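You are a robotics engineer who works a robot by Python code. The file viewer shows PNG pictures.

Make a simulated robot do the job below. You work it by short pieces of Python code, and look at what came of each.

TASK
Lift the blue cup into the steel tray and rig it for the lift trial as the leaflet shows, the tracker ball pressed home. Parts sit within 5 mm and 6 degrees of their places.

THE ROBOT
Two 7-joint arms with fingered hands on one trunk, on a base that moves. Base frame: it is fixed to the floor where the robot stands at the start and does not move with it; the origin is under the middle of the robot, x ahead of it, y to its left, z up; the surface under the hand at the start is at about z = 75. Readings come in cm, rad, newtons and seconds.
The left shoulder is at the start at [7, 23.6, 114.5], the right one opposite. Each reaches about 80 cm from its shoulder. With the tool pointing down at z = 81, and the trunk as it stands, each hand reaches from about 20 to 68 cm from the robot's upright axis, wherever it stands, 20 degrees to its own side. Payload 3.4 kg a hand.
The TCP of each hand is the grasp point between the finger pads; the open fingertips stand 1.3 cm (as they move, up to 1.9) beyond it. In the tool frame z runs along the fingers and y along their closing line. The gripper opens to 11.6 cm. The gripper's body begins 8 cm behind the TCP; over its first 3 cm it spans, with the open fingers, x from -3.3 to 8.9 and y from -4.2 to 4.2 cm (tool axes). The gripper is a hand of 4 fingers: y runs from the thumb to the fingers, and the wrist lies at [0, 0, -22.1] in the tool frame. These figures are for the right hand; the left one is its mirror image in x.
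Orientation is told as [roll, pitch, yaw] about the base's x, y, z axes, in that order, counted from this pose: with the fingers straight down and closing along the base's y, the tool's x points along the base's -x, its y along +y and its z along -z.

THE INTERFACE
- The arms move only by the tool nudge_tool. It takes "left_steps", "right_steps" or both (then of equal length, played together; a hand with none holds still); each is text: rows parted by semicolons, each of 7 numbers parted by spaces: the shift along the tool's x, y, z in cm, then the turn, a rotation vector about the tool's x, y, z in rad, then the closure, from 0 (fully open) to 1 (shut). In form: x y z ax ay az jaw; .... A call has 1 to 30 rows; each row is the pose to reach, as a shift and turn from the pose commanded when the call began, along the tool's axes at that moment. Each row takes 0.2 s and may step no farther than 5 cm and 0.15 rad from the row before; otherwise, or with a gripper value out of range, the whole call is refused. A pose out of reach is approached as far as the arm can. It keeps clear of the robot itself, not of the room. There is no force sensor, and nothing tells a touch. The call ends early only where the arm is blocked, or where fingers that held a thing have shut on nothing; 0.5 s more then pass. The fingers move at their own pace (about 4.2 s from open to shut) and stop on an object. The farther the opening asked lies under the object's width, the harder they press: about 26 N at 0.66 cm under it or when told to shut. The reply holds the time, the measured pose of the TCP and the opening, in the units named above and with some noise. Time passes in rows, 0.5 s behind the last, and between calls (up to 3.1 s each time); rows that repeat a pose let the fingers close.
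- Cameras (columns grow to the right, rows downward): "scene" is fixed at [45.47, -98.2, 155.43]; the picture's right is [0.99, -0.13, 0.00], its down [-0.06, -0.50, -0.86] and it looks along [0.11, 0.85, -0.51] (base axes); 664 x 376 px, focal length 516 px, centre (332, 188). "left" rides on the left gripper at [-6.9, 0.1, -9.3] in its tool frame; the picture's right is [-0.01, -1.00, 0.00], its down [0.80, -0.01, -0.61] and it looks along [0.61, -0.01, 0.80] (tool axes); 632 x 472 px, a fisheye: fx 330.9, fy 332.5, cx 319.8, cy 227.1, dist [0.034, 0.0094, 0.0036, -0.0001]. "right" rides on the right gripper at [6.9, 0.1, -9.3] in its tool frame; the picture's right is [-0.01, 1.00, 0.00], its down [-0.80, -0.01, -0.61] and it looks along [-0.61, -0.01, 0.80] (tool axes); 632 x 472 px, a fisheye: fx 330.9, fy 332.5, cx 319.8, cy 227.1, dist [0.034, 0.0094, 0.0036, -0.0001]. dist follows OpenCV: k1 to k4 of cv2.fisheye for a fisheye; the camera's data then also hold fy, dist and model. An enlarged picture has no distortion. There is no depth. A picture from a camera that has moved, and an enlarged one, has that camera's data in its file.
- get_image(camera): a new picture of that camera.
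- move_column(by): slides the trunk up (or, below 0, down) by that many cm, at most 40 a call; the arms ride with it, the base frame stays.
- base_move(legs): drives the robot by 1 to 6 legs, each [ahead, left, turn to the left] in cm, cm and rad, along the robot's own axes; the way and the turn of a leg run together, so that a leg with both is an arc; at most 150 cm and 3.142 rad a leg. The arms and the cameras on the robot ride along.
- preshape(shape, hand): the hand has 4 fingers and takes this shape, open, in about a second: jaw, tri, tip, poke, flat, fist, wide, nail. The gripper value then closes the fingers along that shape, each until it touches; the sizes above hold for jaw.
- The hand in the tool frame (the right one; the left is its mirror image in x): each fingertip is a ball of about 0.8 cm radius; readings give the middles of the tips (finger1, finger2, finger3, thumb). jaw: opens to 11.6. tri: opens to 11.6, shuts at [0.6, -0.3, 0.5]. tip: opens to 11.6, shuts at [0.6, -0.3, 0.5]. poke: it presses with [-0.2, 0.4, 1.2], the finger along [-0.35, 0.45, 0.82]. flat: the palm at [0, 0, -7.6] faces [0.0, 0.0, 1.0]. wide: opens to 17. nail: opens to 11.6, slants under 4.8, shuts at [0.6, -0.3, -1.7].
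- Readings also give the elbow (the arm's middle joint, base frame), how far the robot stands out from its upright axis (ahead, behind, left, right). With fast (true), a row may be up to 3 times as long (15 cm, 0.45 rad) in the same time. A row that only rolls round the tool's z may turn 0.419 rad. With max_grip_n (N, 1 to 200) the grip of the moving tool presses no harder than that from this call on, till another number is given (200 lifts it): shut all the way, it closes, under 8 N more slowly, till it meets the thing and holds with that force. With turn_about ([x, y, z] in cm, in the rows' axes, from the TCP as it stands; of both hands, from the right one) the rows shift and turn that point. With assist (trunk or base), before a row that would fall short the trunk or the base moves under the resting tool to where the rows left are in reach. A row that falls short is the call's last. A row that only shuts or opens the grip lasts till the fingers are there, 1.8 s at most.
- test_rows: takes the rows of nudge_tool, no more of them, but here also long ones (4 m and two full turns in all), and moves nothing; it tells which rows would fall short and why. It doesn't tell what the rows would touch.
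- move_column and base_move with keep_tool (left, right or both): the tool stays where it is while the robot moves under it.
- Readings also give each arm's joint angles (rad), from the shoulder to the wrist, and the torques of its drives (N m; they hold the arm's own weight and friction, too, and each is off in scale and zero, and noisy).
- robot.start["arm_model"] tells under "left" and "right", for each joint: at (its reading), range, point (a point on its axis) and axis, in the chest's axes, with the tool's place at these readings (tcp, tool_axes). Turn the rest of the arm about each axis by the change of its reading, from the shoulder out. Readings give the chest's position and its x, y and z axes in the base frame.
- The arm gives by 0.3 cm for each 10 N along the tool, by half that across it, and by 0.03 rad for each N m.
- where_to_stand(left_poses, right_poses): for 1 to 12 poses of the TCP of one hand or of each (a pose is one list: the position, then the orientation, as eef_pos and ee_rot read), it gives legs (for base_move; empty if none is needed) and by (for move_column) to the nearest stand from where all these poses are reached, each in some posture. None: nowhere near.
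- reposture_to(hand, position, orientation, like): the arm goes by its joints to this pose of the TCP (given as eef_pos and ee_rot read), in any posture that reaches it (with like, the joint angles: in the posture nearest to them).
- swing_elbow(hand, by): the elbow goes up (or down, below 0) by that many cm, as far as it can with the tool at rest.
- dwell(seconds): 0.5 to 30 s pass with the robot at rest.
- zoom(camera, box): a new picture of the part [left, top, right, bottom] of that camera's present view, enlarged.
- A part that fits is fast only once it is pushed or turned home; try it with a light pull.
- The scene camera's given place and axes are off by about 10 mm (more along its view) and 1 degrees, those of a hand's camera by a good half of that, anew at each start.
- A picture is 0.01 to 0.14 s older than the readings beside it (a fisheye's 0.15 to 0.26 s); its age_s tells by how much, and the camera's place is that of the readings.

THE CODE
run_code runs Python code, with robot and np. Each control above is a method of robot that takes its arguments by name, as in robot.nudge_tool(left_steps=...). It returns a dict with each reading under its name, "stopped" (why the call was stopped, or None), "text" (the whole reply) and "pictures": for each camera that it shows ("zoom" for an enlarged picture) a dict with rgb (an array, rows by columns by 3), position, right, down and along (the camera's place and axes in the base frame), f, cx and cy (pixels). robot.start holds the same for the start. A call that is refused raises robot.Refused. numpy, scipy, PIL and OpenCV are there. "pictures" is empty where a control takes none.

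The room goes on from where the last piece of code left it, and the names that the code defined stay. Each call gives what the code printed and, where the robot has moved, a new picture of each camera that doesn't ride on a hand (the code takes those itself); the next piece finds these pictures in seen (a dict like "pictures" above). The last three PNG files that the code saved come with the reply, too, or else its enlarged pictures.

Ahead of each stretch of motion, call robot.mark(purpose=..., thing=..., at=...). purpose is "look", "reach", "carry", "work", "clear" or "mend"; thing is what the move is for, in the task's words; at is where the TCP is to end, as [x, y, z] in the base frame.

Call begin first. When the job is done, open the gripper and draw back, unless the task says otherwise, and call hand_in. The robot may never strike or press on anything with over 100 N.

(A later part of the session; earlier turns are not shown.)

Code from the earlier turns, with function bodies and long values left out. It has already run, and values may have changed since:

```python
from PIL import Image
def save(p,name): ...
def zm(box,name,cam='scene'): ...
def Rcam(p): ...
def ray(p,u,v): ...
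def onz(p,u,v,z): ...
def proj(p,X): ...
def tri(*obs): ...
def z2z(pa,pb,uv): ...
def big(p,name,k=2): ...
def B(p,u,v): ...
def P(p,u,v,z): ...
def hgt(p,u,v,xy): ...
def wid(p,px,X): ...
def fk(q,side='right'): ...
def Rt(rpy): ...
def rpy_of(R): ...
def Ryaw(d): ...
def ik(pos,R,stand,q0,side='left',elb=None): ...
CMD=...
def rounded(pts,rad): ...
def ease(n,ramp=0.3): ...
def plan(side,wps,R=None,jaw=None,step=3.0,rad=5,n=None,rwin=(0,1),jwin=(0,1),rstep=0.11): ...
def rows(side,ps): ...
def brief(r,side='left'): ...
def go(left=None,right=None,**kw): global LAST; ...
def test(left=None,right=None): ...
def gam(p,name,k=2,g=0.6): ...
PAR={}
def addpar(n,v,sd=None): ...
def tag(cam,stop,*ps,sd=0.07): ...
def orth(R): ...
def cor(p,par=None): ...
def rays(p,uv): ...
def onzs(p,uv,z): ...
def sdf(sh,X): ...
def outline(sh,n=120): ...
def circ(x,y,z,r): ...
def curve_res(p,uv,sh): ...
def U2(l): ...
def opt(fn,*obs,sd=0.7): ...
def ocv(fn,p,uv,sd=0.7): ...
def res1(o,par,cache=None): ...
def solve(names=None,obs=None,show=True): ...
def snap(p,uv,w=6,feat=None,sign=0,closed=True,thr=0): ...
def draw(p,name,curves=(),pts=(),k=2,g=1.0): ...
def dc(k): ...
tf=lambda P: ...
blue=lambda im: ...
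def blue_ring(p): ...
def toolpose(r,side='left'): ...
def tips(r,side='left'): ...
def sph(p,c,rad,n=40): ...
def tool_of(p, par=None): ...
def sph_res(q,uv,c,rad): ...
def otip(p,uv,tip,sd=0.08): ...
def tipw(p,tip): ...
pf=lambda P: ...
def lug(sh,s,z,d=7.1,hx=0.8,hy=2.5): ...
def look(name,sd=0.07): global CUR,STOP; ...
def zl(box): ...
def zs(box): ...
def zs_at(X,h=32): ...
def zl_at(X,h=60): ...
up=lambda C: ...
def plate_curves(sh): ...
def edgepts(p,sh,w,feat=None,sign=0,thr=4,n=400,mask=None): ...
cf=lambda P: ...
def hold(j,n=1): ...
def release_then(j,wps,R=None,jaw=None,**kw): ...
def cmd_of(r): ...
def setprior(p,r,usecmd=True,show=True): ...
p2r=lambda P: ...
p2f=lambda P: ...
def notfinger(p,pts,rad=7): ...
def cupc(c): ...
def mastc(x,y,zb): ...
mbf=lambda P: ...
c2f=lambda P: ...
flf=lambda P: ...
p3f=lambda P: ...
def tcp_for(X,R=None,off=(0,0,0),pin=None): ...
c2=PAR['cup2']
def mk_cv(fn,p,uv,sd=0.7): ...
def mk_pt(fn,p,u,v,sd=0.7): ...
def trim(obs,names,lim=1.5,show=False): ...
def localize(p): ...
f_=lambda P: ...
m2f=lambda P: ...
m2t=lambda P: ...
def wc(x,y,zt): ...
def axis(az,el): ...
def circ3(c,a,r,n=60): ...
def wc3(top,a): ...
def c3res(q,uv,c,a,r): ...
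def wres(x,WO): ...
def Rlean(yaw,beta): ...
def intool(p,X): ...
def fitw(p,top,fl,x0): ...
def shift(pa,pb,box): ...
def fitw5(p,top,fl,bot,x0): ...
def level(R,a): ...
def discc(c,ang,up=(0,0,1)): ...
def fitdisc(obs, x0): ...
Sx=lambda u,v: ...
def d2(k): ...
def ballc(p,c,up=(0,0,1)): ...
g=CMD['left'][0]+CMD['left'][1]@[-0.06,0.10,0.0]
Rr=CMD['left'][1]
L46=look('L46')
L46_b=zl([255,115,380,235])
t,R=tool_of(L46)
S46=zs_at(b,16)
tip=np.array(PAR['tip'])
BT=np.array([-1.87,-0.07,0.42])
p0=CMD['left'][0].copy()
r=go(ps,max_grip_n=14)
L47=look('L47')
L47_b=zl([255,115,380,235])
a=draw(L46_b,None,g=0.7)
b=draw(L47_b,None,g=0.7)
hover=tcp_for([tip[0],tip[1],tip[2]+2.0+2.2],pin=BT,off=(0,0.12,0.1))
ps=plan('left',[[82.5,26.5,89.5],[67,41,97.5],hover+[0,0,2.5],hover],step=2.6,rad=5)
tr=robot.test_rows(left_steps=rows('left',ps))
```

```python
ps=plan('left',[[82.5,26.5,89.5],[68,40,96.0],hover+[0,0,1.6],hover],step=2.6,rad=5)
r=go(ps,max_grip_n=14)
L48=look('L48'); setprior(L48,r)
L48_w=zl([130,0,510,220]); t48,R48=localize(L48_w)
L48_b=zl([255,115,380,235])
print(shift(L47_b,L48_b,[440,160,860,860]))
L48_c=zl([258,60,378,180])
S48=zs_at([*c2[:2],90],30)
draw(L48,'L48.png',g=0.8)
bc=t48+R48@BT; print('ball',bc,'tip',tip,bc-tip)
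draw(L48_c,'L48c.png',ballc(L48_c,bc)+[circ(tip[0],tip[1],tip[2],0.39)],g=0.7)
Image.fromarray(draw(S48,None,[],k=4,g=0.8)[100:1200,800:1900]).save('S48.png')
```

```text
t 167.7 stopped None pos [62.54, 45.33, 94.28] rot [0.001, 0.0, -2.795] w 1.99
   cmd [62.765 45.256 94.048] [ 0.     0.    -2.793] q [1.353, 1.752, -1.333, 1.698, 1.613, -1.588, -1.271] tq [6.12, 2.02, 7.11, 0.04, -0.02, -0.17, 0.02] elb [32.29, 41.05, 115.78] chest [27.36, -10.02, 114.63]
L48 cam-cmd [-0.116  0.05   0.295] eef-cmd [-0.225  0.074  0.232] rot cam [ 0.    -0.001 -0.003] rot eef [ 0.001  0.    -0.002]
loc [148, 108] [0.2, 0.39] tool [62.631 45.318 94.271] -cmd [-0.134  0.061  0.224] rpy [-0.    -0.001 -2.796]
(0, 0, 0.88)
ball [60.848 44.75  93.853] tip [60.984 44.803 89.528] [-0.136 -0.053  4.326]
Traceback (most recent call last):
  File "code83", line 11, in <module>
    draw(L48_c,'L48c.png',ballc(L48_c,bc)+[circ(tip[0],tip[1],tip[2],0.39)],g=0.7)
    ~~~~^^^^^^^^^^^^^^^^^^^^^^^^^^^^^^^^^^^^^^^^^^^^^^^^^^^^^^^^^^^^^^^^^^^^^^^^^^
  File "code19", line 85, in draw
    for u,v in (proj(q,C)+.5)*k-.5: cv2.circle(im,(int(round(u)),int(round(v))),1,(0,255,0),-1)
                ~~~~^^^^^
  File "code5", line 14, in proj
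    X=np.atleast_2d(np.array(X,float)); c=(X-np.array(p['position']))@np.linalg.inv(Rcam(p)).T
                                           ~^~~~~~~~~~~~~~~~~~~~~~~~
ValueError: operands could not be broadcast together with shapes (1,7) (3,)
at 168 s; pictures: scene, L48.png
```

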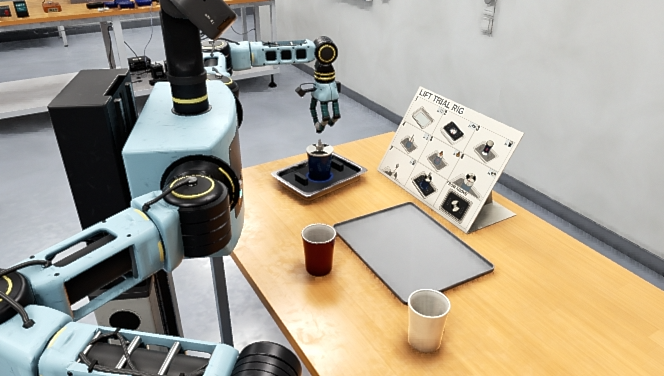

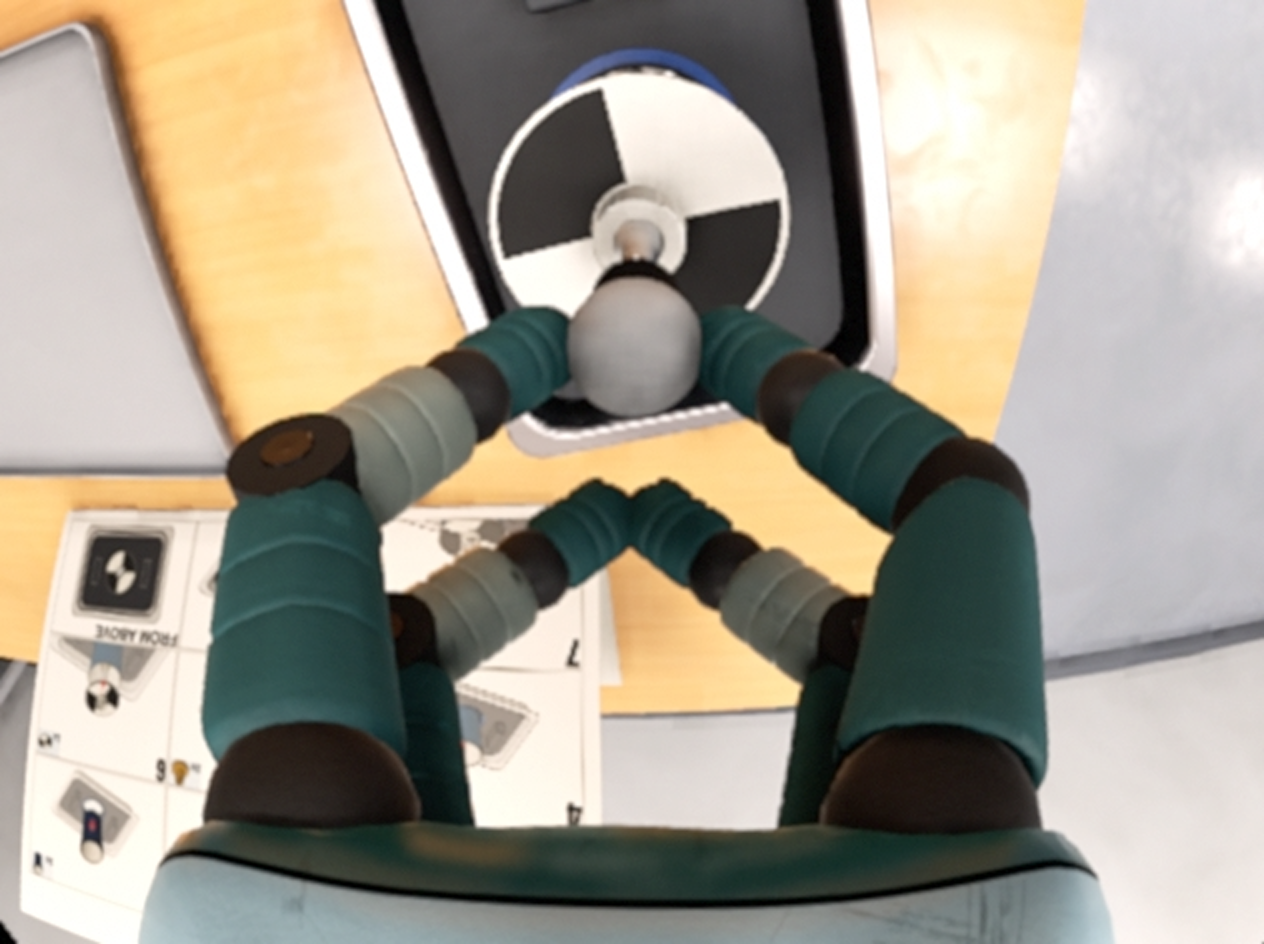

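```python
up=np.array([0,0,1.])
def pinc(t): return [circ3(np.array(t),up,0.39,30),circ3(np.array(t)-[0,0,0.9],up,0.39,30),circ3(np.array(t)-[0,0,1.08],up,0.6,40),circ3(np.array([t[0],t[1],87.6]),up,0.6,40)]
draw(L48_c,'L48c.png',ballc(L48_c,bc)+pinc(tip),g=1.0)
draw(L48_b,'L48b.png',ballc(L48_b,bc),g=0.7)
Image.fromarray(np.hstack([draw(S48,None,[],k=4,g=0.8)[100:1200,1000:1700],draw(S48,None,ballc(S48,bc)+pinc(tip),k=4,g=0.8)[100:1200,1000:1700]])).save('S48.png')
```

```text
at 168 s; pictures: L48c.png, L48b.png, S48.png
```

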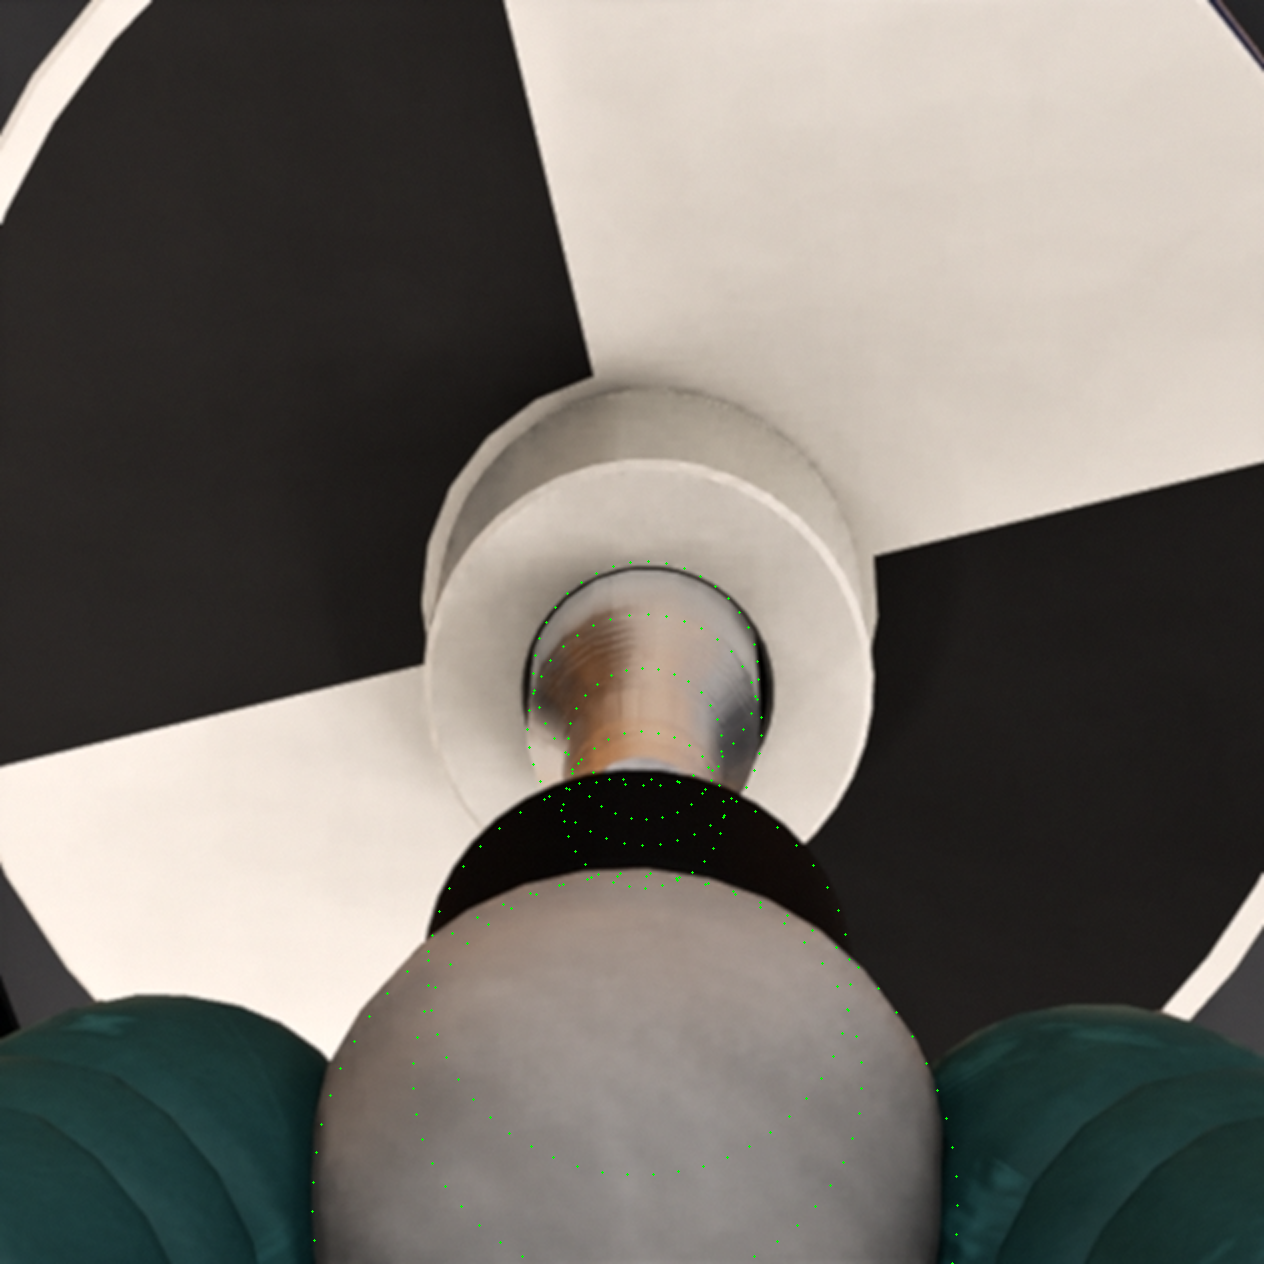

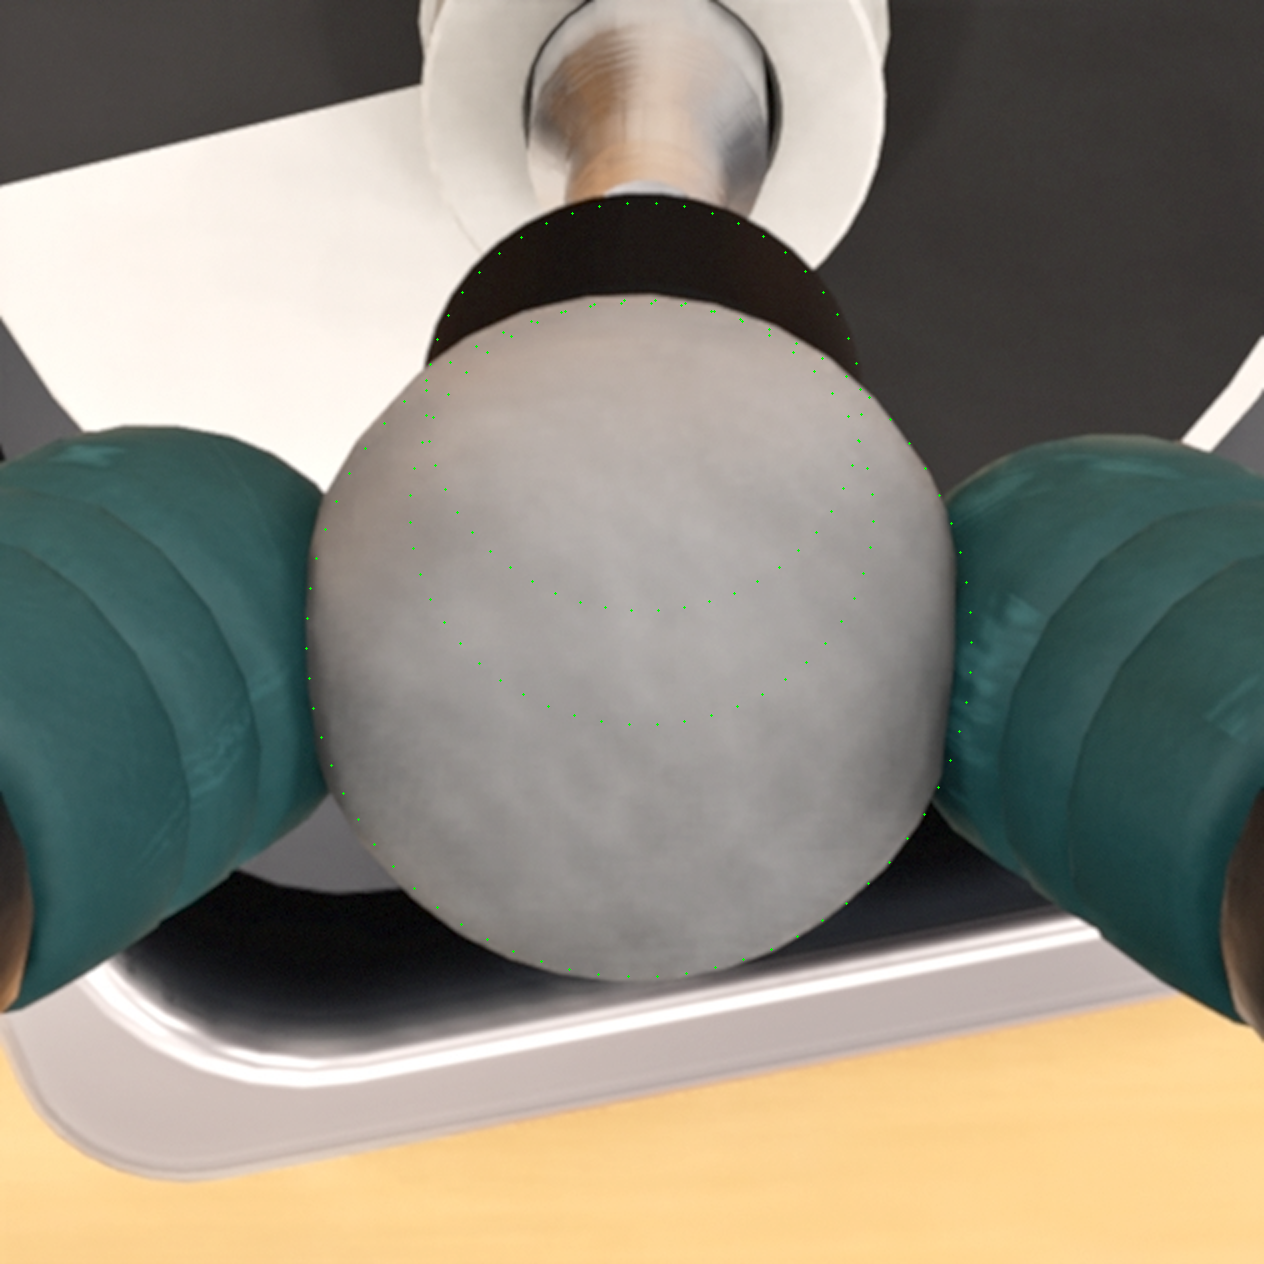

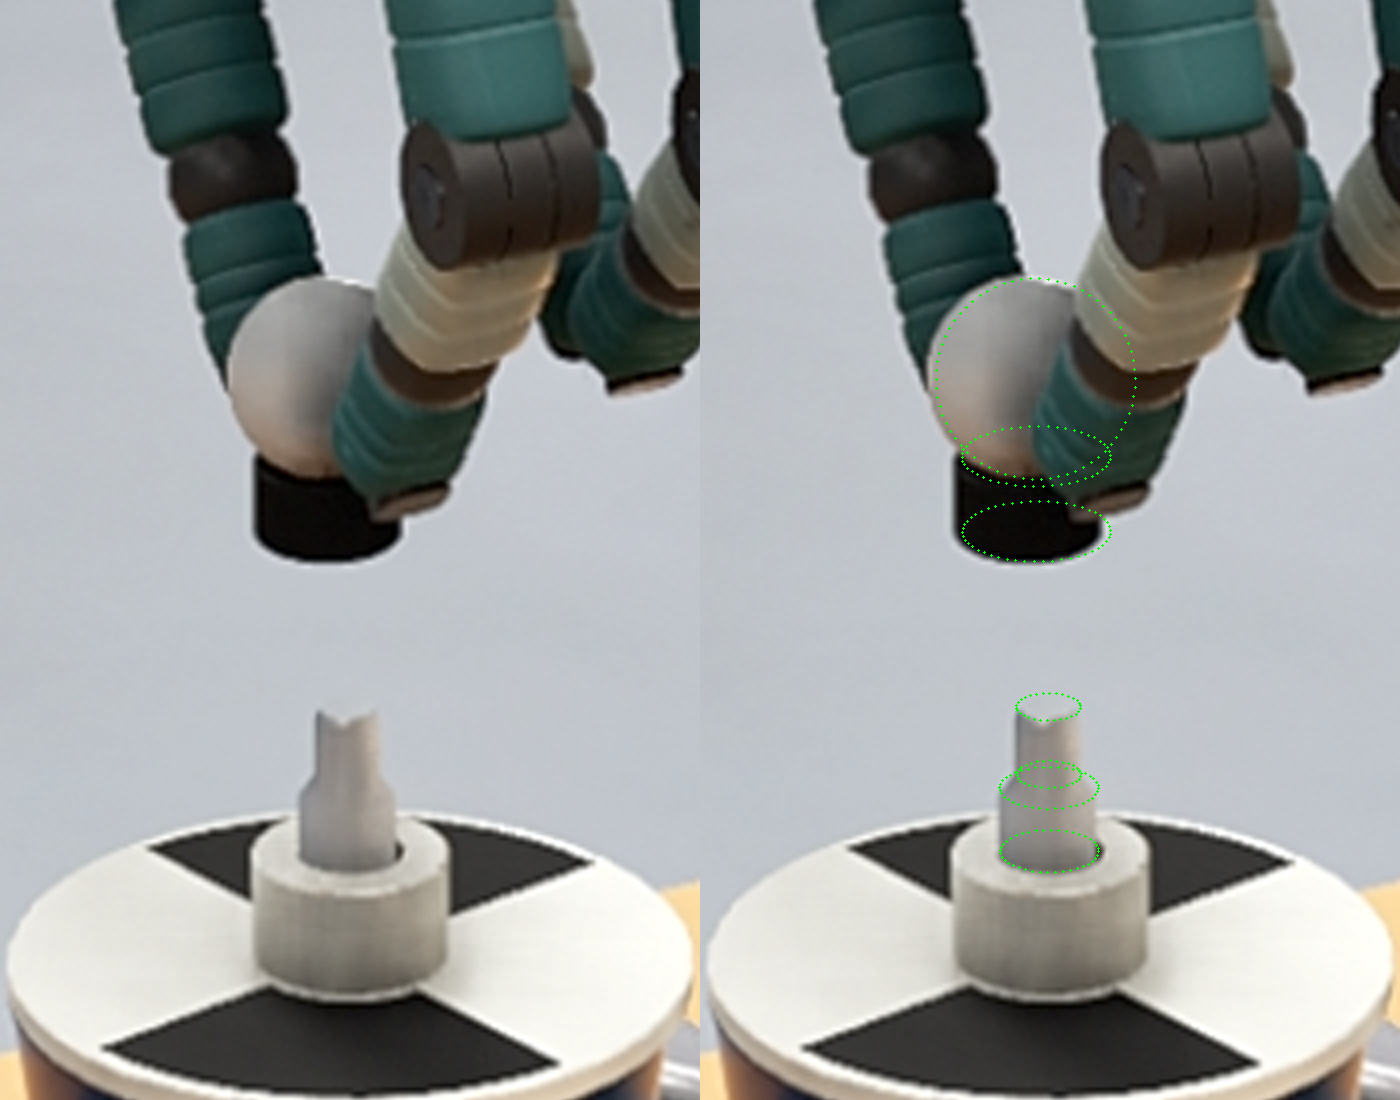

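```python
p0=CMD['left'][0].copy()
ps=plan('left',[p0+[0.15,0.03,-1.95]],n=5)
r=go(ps,max_grip_n=14)
def check(name,r,ref=None):
    L=look(name); setprior(L,r)
    Lw=zl([110,0,530,220]); t,R=localize(Lw)
    Lb=zl([255,115,380,235]); Lc=zl([258,60,378,180]); S=zs_at([*c2[:2],90],30)
    print('creep',shift(L48_b,Lb,[440,160,860,860]))
    bc=t+R@BT; print('ball',bc,'-tip',bc-tip,'in tool',R.T@(bc-tip))
    draw(Lc,name+'c.png',ballc(Lc,bc)+pinc(tip),g=1.0)
    Image.fromarray(np.hstack([draw(S,None,[],k=4,g=0.8)[200:1200,1000:1700],draw(S,None,ballc(S,bc)+pinc(tip),k=4,g=0.8)[200:1200,1000:1700]])).save(name+'S.png')
    return dict(L=L,w=Lw,b=Lb,c=Lc,S=S,t=t,R=R,r=r)
K49=check('L49',r)
```

```text
t 169.1 stopped None pos [62.84, 45.47, 92.41] rot [0.001, 0.0, -2.797] w 1.99
   cmd [62.915 45.286 92.098] [ 0.     0.    -2.793] q [1.323, 1.744, -1.367, 1.688, 1.607, -1.527, -1.274] tq [5.25, 3.08, 6.53, -0.49, -0.02, -0.04, -0.04] elb [32.74, 40.91, 115.74] chest [27.36, -10.02, 114.63]
L49 cam-cmd [0.024 0.215 0.183] eef-cmd [-0.075  0.184  0.312] rot cam [ 0.001  0.    -0.002] rot eef [ 0.001  0.    -0.004]
loc [145, 113] [0.21, 0.34] tool [62.857 45.428 92.397] -cmd [-0.059  0.141  0.3  ] rpy [ 0.001 -0.001 -2.795]
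creep (0, 0, 0.81)
ball [61.074 44.858 91.979] -tip [0.09  0.055 2.451] in tool [ 0.101 -0.018 -2.451]
at 169 s; pictures: scene, L49c.png, L49S.png
```

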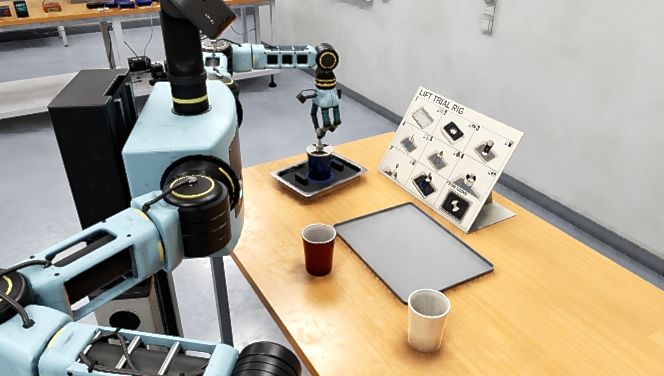

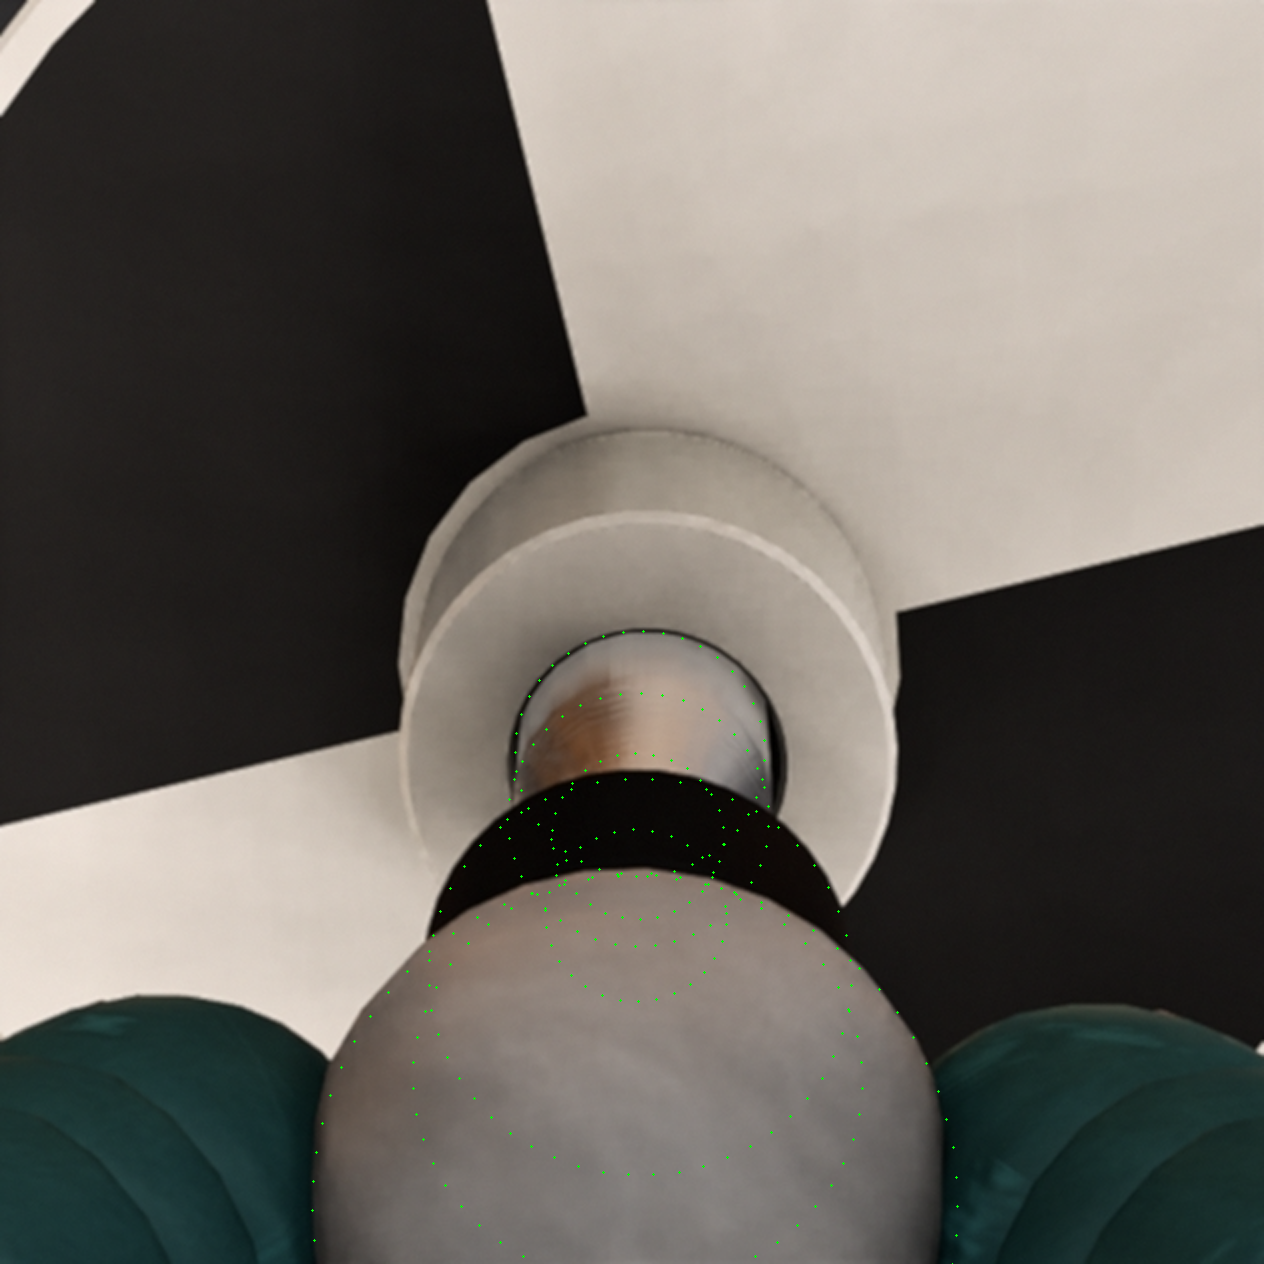

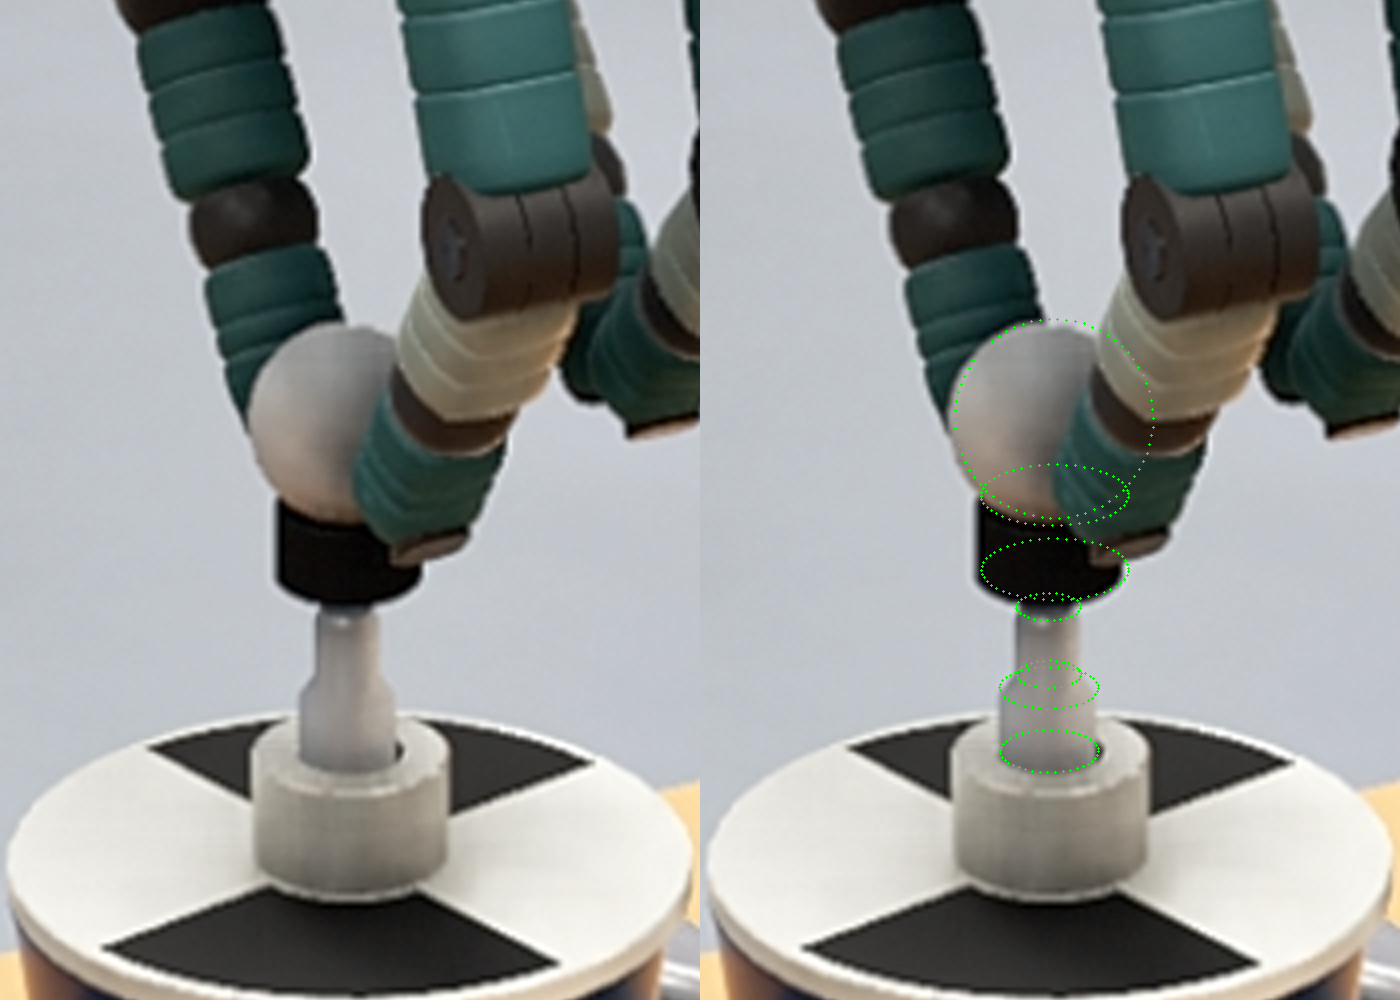

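```python
p0=CMD['left'][0].copy()
robot.mark(purpose='work',thing='tracker ball',at=[float(x) for x in p0+[-0.03,-0.02,-1.8]])
ps=plan('left',[p0+[-0.03,-0.02,-1.25]],n=6)
r=go(ps,max_grip_n=18)
K50=check('L50',r)
```

```text
t 170.6 stopped None pos [62.94, 45.47, 91.1] rot [0.001, 0.0, -2.795] w 1.95
   cmd [62.885 45.266 90.848] [ 0.     0.    -2.793] q [1.306, 1.737, -1.386, 1.682, 1.606, -1.491, -1.274] tq [5.15, 2.27, 6.16, -0.76, -0.12, 0.22, -0.03] elb [32.62, 41.15, 115.84] chest [27.34, -10.04, 114.64]
L50 cam-cmd [-0.015  0.183  0.244] eef-cmd [0.055 0.204 0.252] rot cam [ 0.002 -0.001 -0.002] rot eef [ 0.001  0.    -0.002]
loc [156, 105] [0.24, 0.49] tool [62.907 45.443 91.19 ] -cmd [0.022 0.177 0.342] rpy [ 0.002 -0.001 -2.795]
creep (-2, -2, 0.54)
ball [61.125 44.872 90.771] -tip [0.14  0.069 1.243] in tool [ 0.155 -0.015 -1.243]
at 171 s; pictures: scene, L50c.png, L50S.png
```

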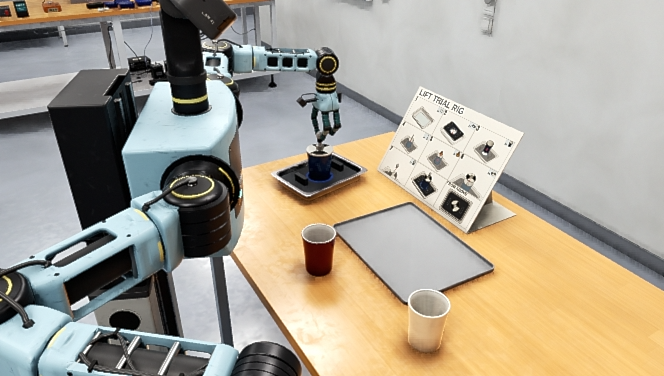

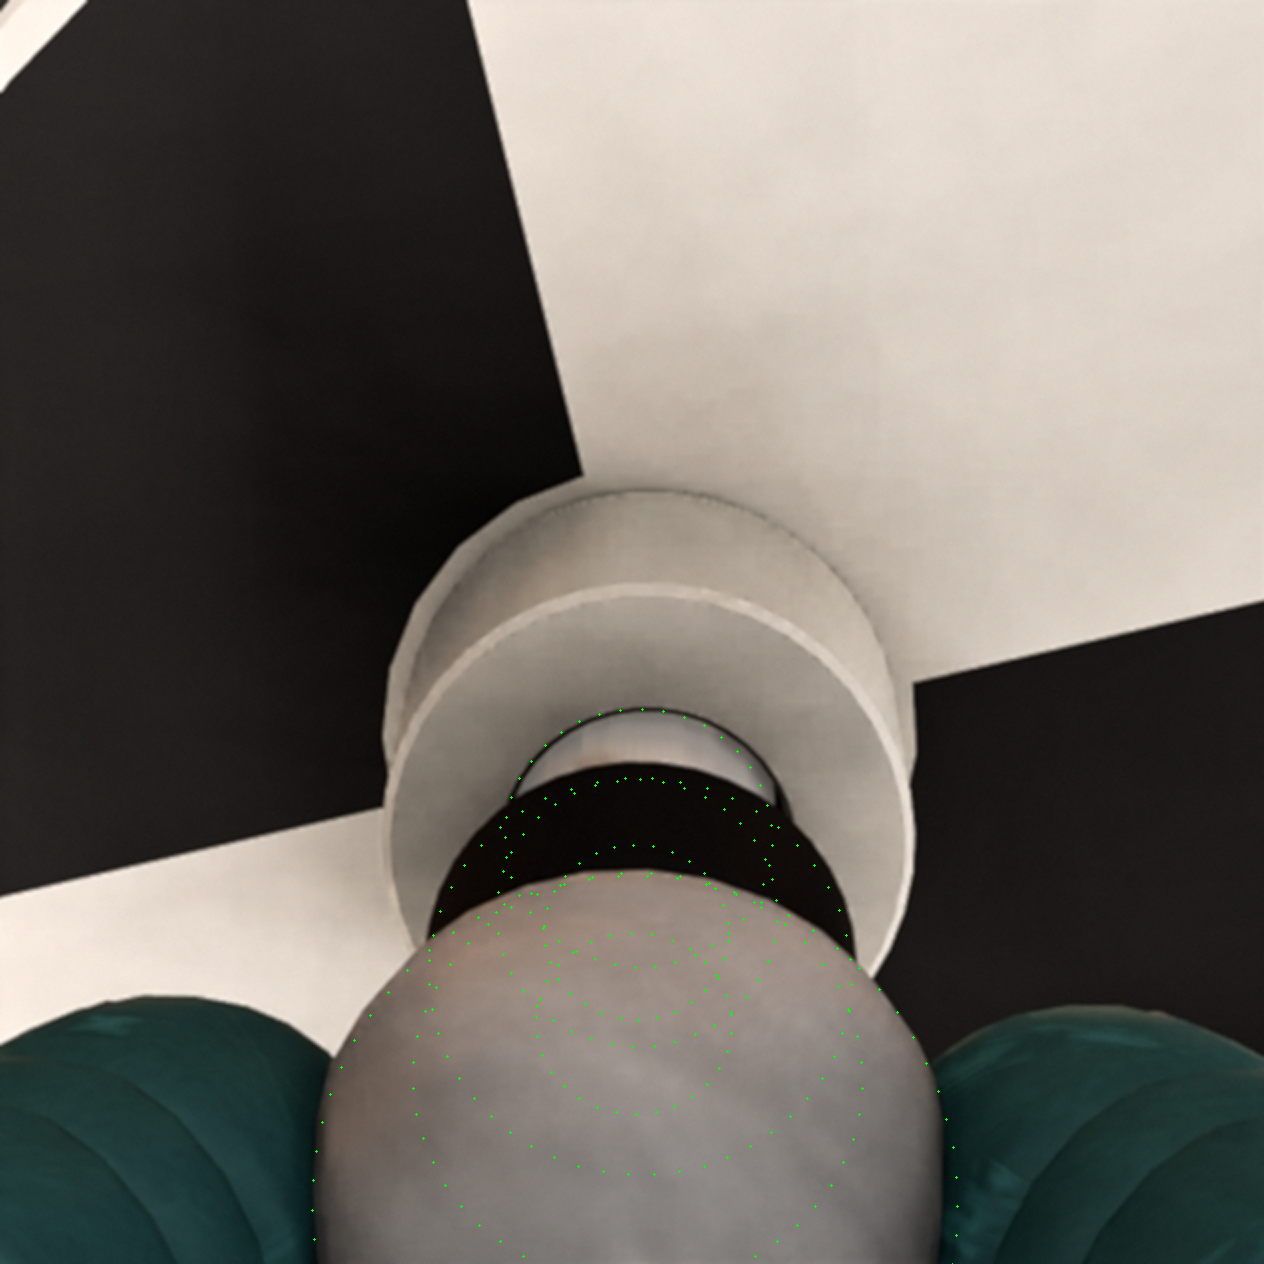

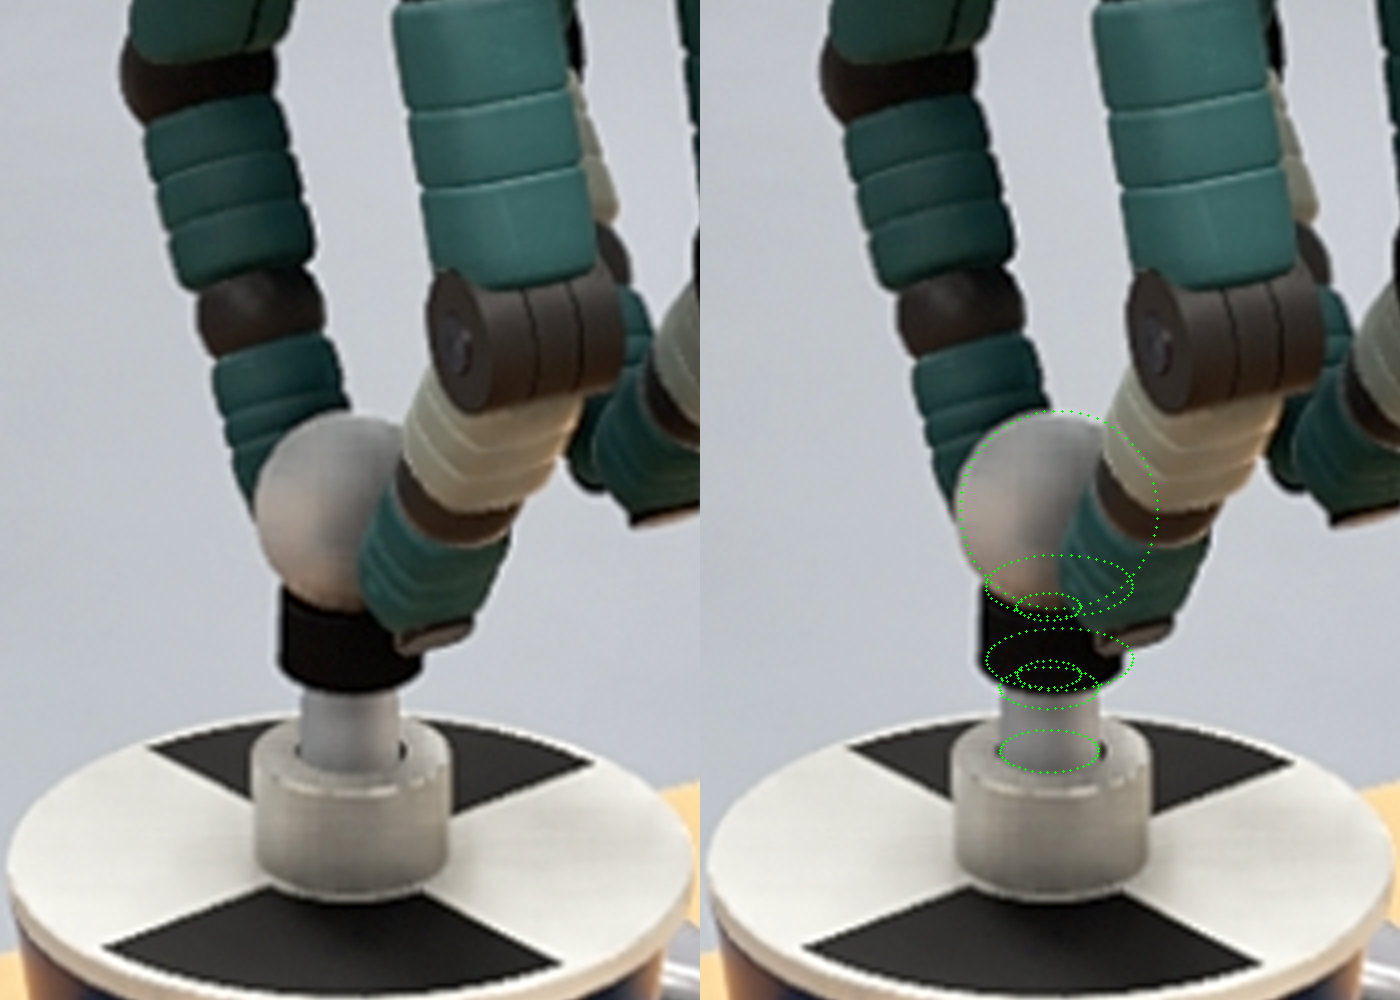

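```python
p0=CMD['left'][0].copy()
ps=plan('left',[p0+[-0.08,-0.035,-0.65]],n=5)
ps=ps+[ps[-1]]
r=go(ps,max_grip_n=22)
K51=check('L51',r)
print(r['text'])
```

```text
t 171.9 stopped None pos [62.77, 45.28, 90.92] rot [0.001, -0.002, -2.797] w 2.02
   cmd [62.805 45.231 90.198] [ 0.     0.    -2.793] q [1.299, 1.738, -1.389, 1.686, 1.606, -1.48, -1.274] tq [1.46, 2.15, 2.93, 0.22, 0.32, -0.24, -0.03] elb [32.62, 41.15, 115.84] chest [27.19, -10.11, 114.58]
L51 cam-cmd [-0.163  0.156  0.605] eef-cmd [-0.035  0.049  0.722] rot cam [-0.001 -0.001 -0.006] rot eef [ 0.001 -0.002 -0.004]
loc [155, 100] [0.24, 0.53] tool [62.797 45.284 90.852] -cmd [-0.009  0.053  0.654] rpy [ 0.001  0.    -2.797]
creep (2, 18, 0.78)
ball [61.013 44.719 90.432] -tip [ 0.029 -0.084  0.904] in tool [-0.001  0.089 -0.904]
time_s: 171.9
left_eef_pos: [62.77, 45.28, 90.92]
left_ee_rot: [0.001, -0.002, -2.797]
left_grip_width: 2.02
left_shape: tri
left_fingertips: [[-1.91, 1.57, 0.41], [1.93, 0.45, 0.0], [1.87, -0.46, -0.01], [-1.99, -1.71, 0.28]]
left_joint angles: [1.299, 1.738, -1.389, 1.686, 1.606, -1.48, -1.274]
left_joint torques: [1.46, 2.15, 2.93, 0.22, 0.32, -0.24, -0.03]
left_elbow: [32.62, 41.15, 115.84]
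right_eef_pos: [42.92, -64.28, 91.88]
right_ee_rot: [-0.002, -0.004, -1.048]
right_grip_width: 11.58
right_shape: jaw
right_fingertips: [[1.9, 6.54, 0.52], [-1.94, 6.59, 0.52], [-1.93, -6.6, 0.54], [1.89, -6.64, 0.46]]
right_joint angles: [1.55, 2.464, -1.583, 2.183, 1.566, -1.539, -0.806]
right_joint torques: [-3.01, 0.3, 5.43, 0.23, 0.01, -0.03, -0.01]
right_elbow: [14.72, -52.94, 114.99]
left joints allow a turn about the tool's z of: [1.745, -4.189]
trunk travel left (down, up): [-65.3, 28.7]
robot x, y, heading: [27.52, -10.02, 0.0]
stands out: [39.8, 26.3, 61.1, 60.4]
chest position: [27.19, -10.11, 114.58]
chest axes: [[1.0, -0.0016, 0.0003], [0.0016, 1.0, 0.0008], [-0.0003, -0.0008, 1.0]]
at 172 s; pictures: scene, L51c.png, L51S.png
```

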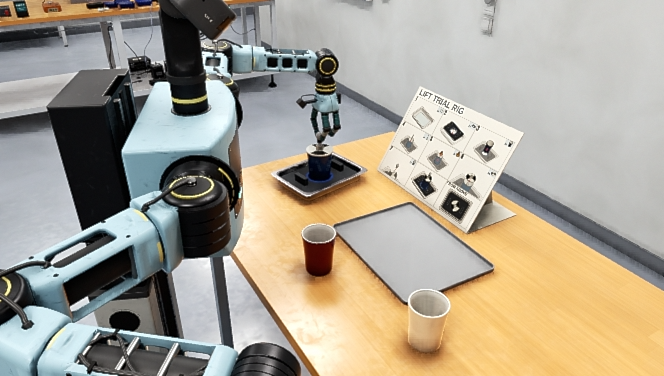

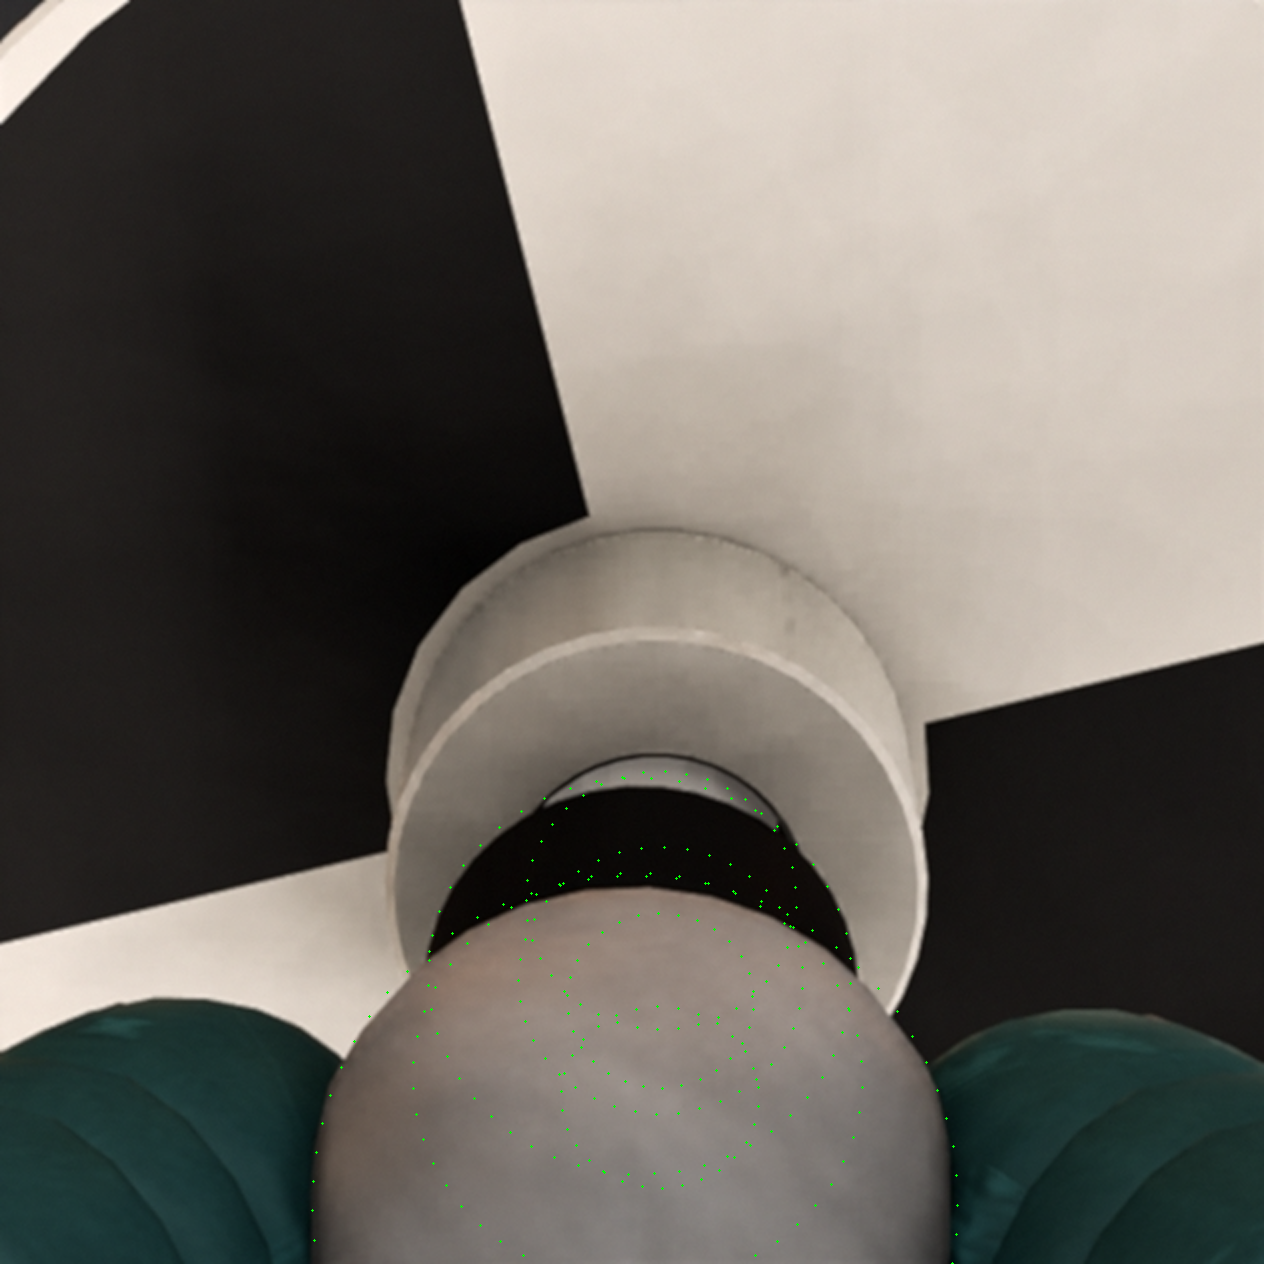

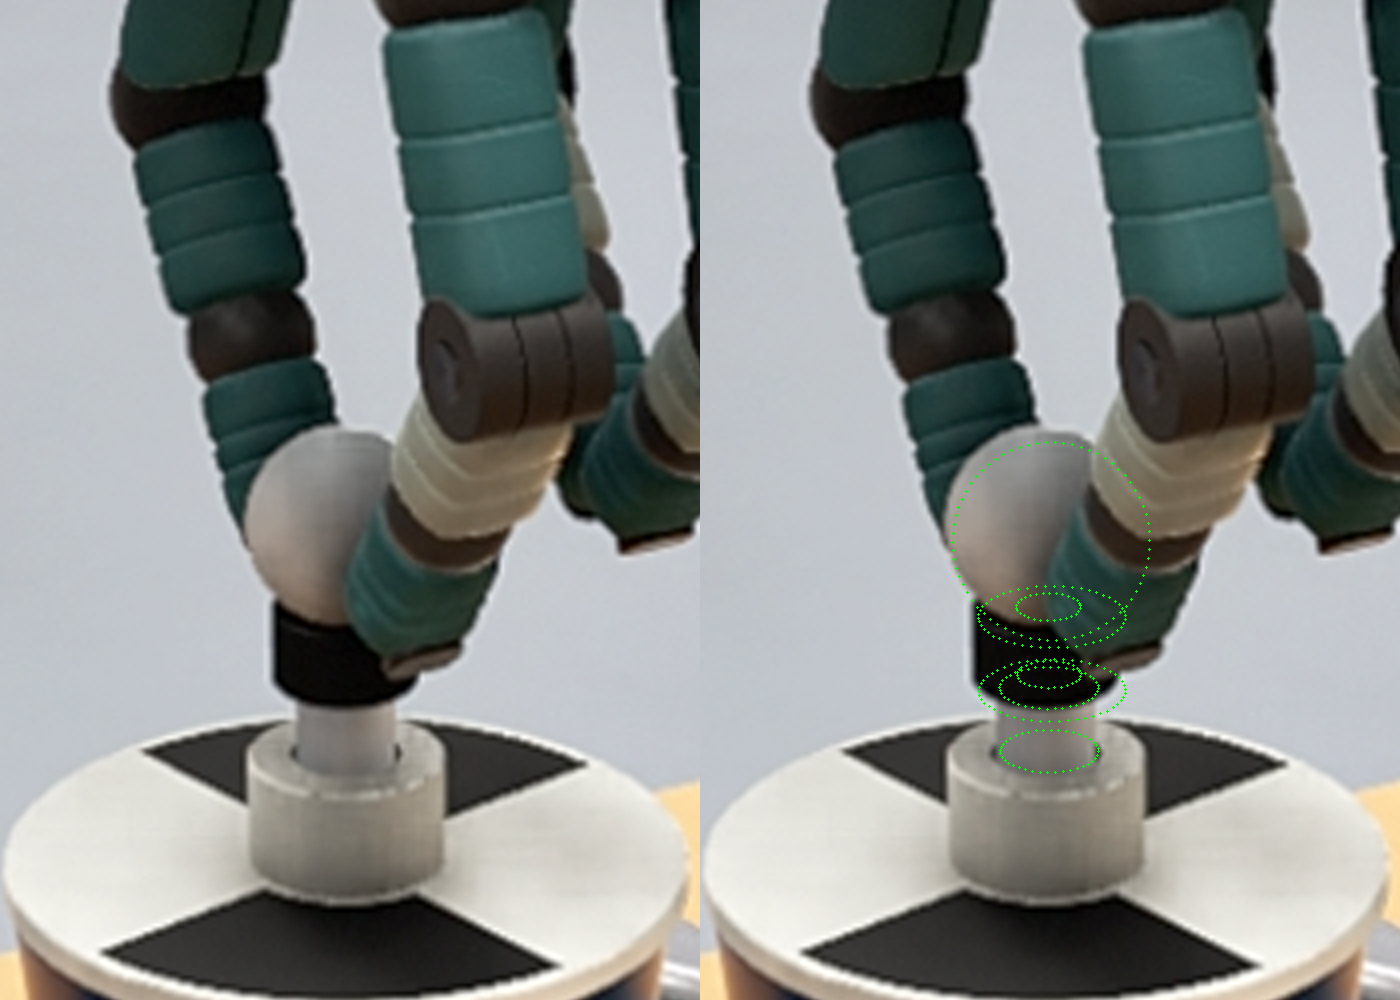

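```python
p0=CMD['left'][0].copy()
ps=plan('left',[p0+[0.09,0.10,-0.42]],n=4)
ps=ps+[ps[-1]]
r=go(ps,max_grip_n=26)
K52=check('L52',r)
print(r['left_fingertips'])
Image.fromarray(np.hstack([draw(K['S'],None,[],k=4,g=0.8)[560:1160,1180:1580] for K in (K49,K50,K51,K52)])).save('cmp.png')
```

```text
t 173.0 stopped None pos [62.8, 45.18, 90.75] rot [0.001, -0.002, -2.795] w 2.14
   cmd [62.895 45.331 89.778] [ 0.     0.    -2.793] q [1.295, 1.733, -1.393, 1.677, 1.607, -1.477, -1.276] tq [-1.05, 1.16, 0.81, 0.11, 0.08, 0.03, 0.0] elb [32.93, 40.85, 115.35] chest [27.08, -10.12, 114.66]
L52 cam-cmd [-0.113  0.054  0.91 ] eef-cmd [-0.095 -0.151  0.972] rot cam [ 0.001 -0.002 -0.003] rot eef [ 0.001 -0.002 -0.002]
loc [155, 98] [0.22, 0.48] tool [62.775 45.282 90.706] -cmd [-0.121 -0.05   0.928] rpy [ 0.001 -0.002 -2.795]
creep (8, 30, 0.72)
ball [60.991 44.712 90.29 ] -tip [ 0.007 -0.091  0.762] in tool [-0.026  0.089 -0.762]
[[-1.87, 1.54, 0.25], [1.93, 0.45, 0.0], [1.87, -0.46, -0.01], [-1.82, -1.7, 0.31]]
at 173 s; pictures: scene, L52c.png, L52S.png, cmp.png
```

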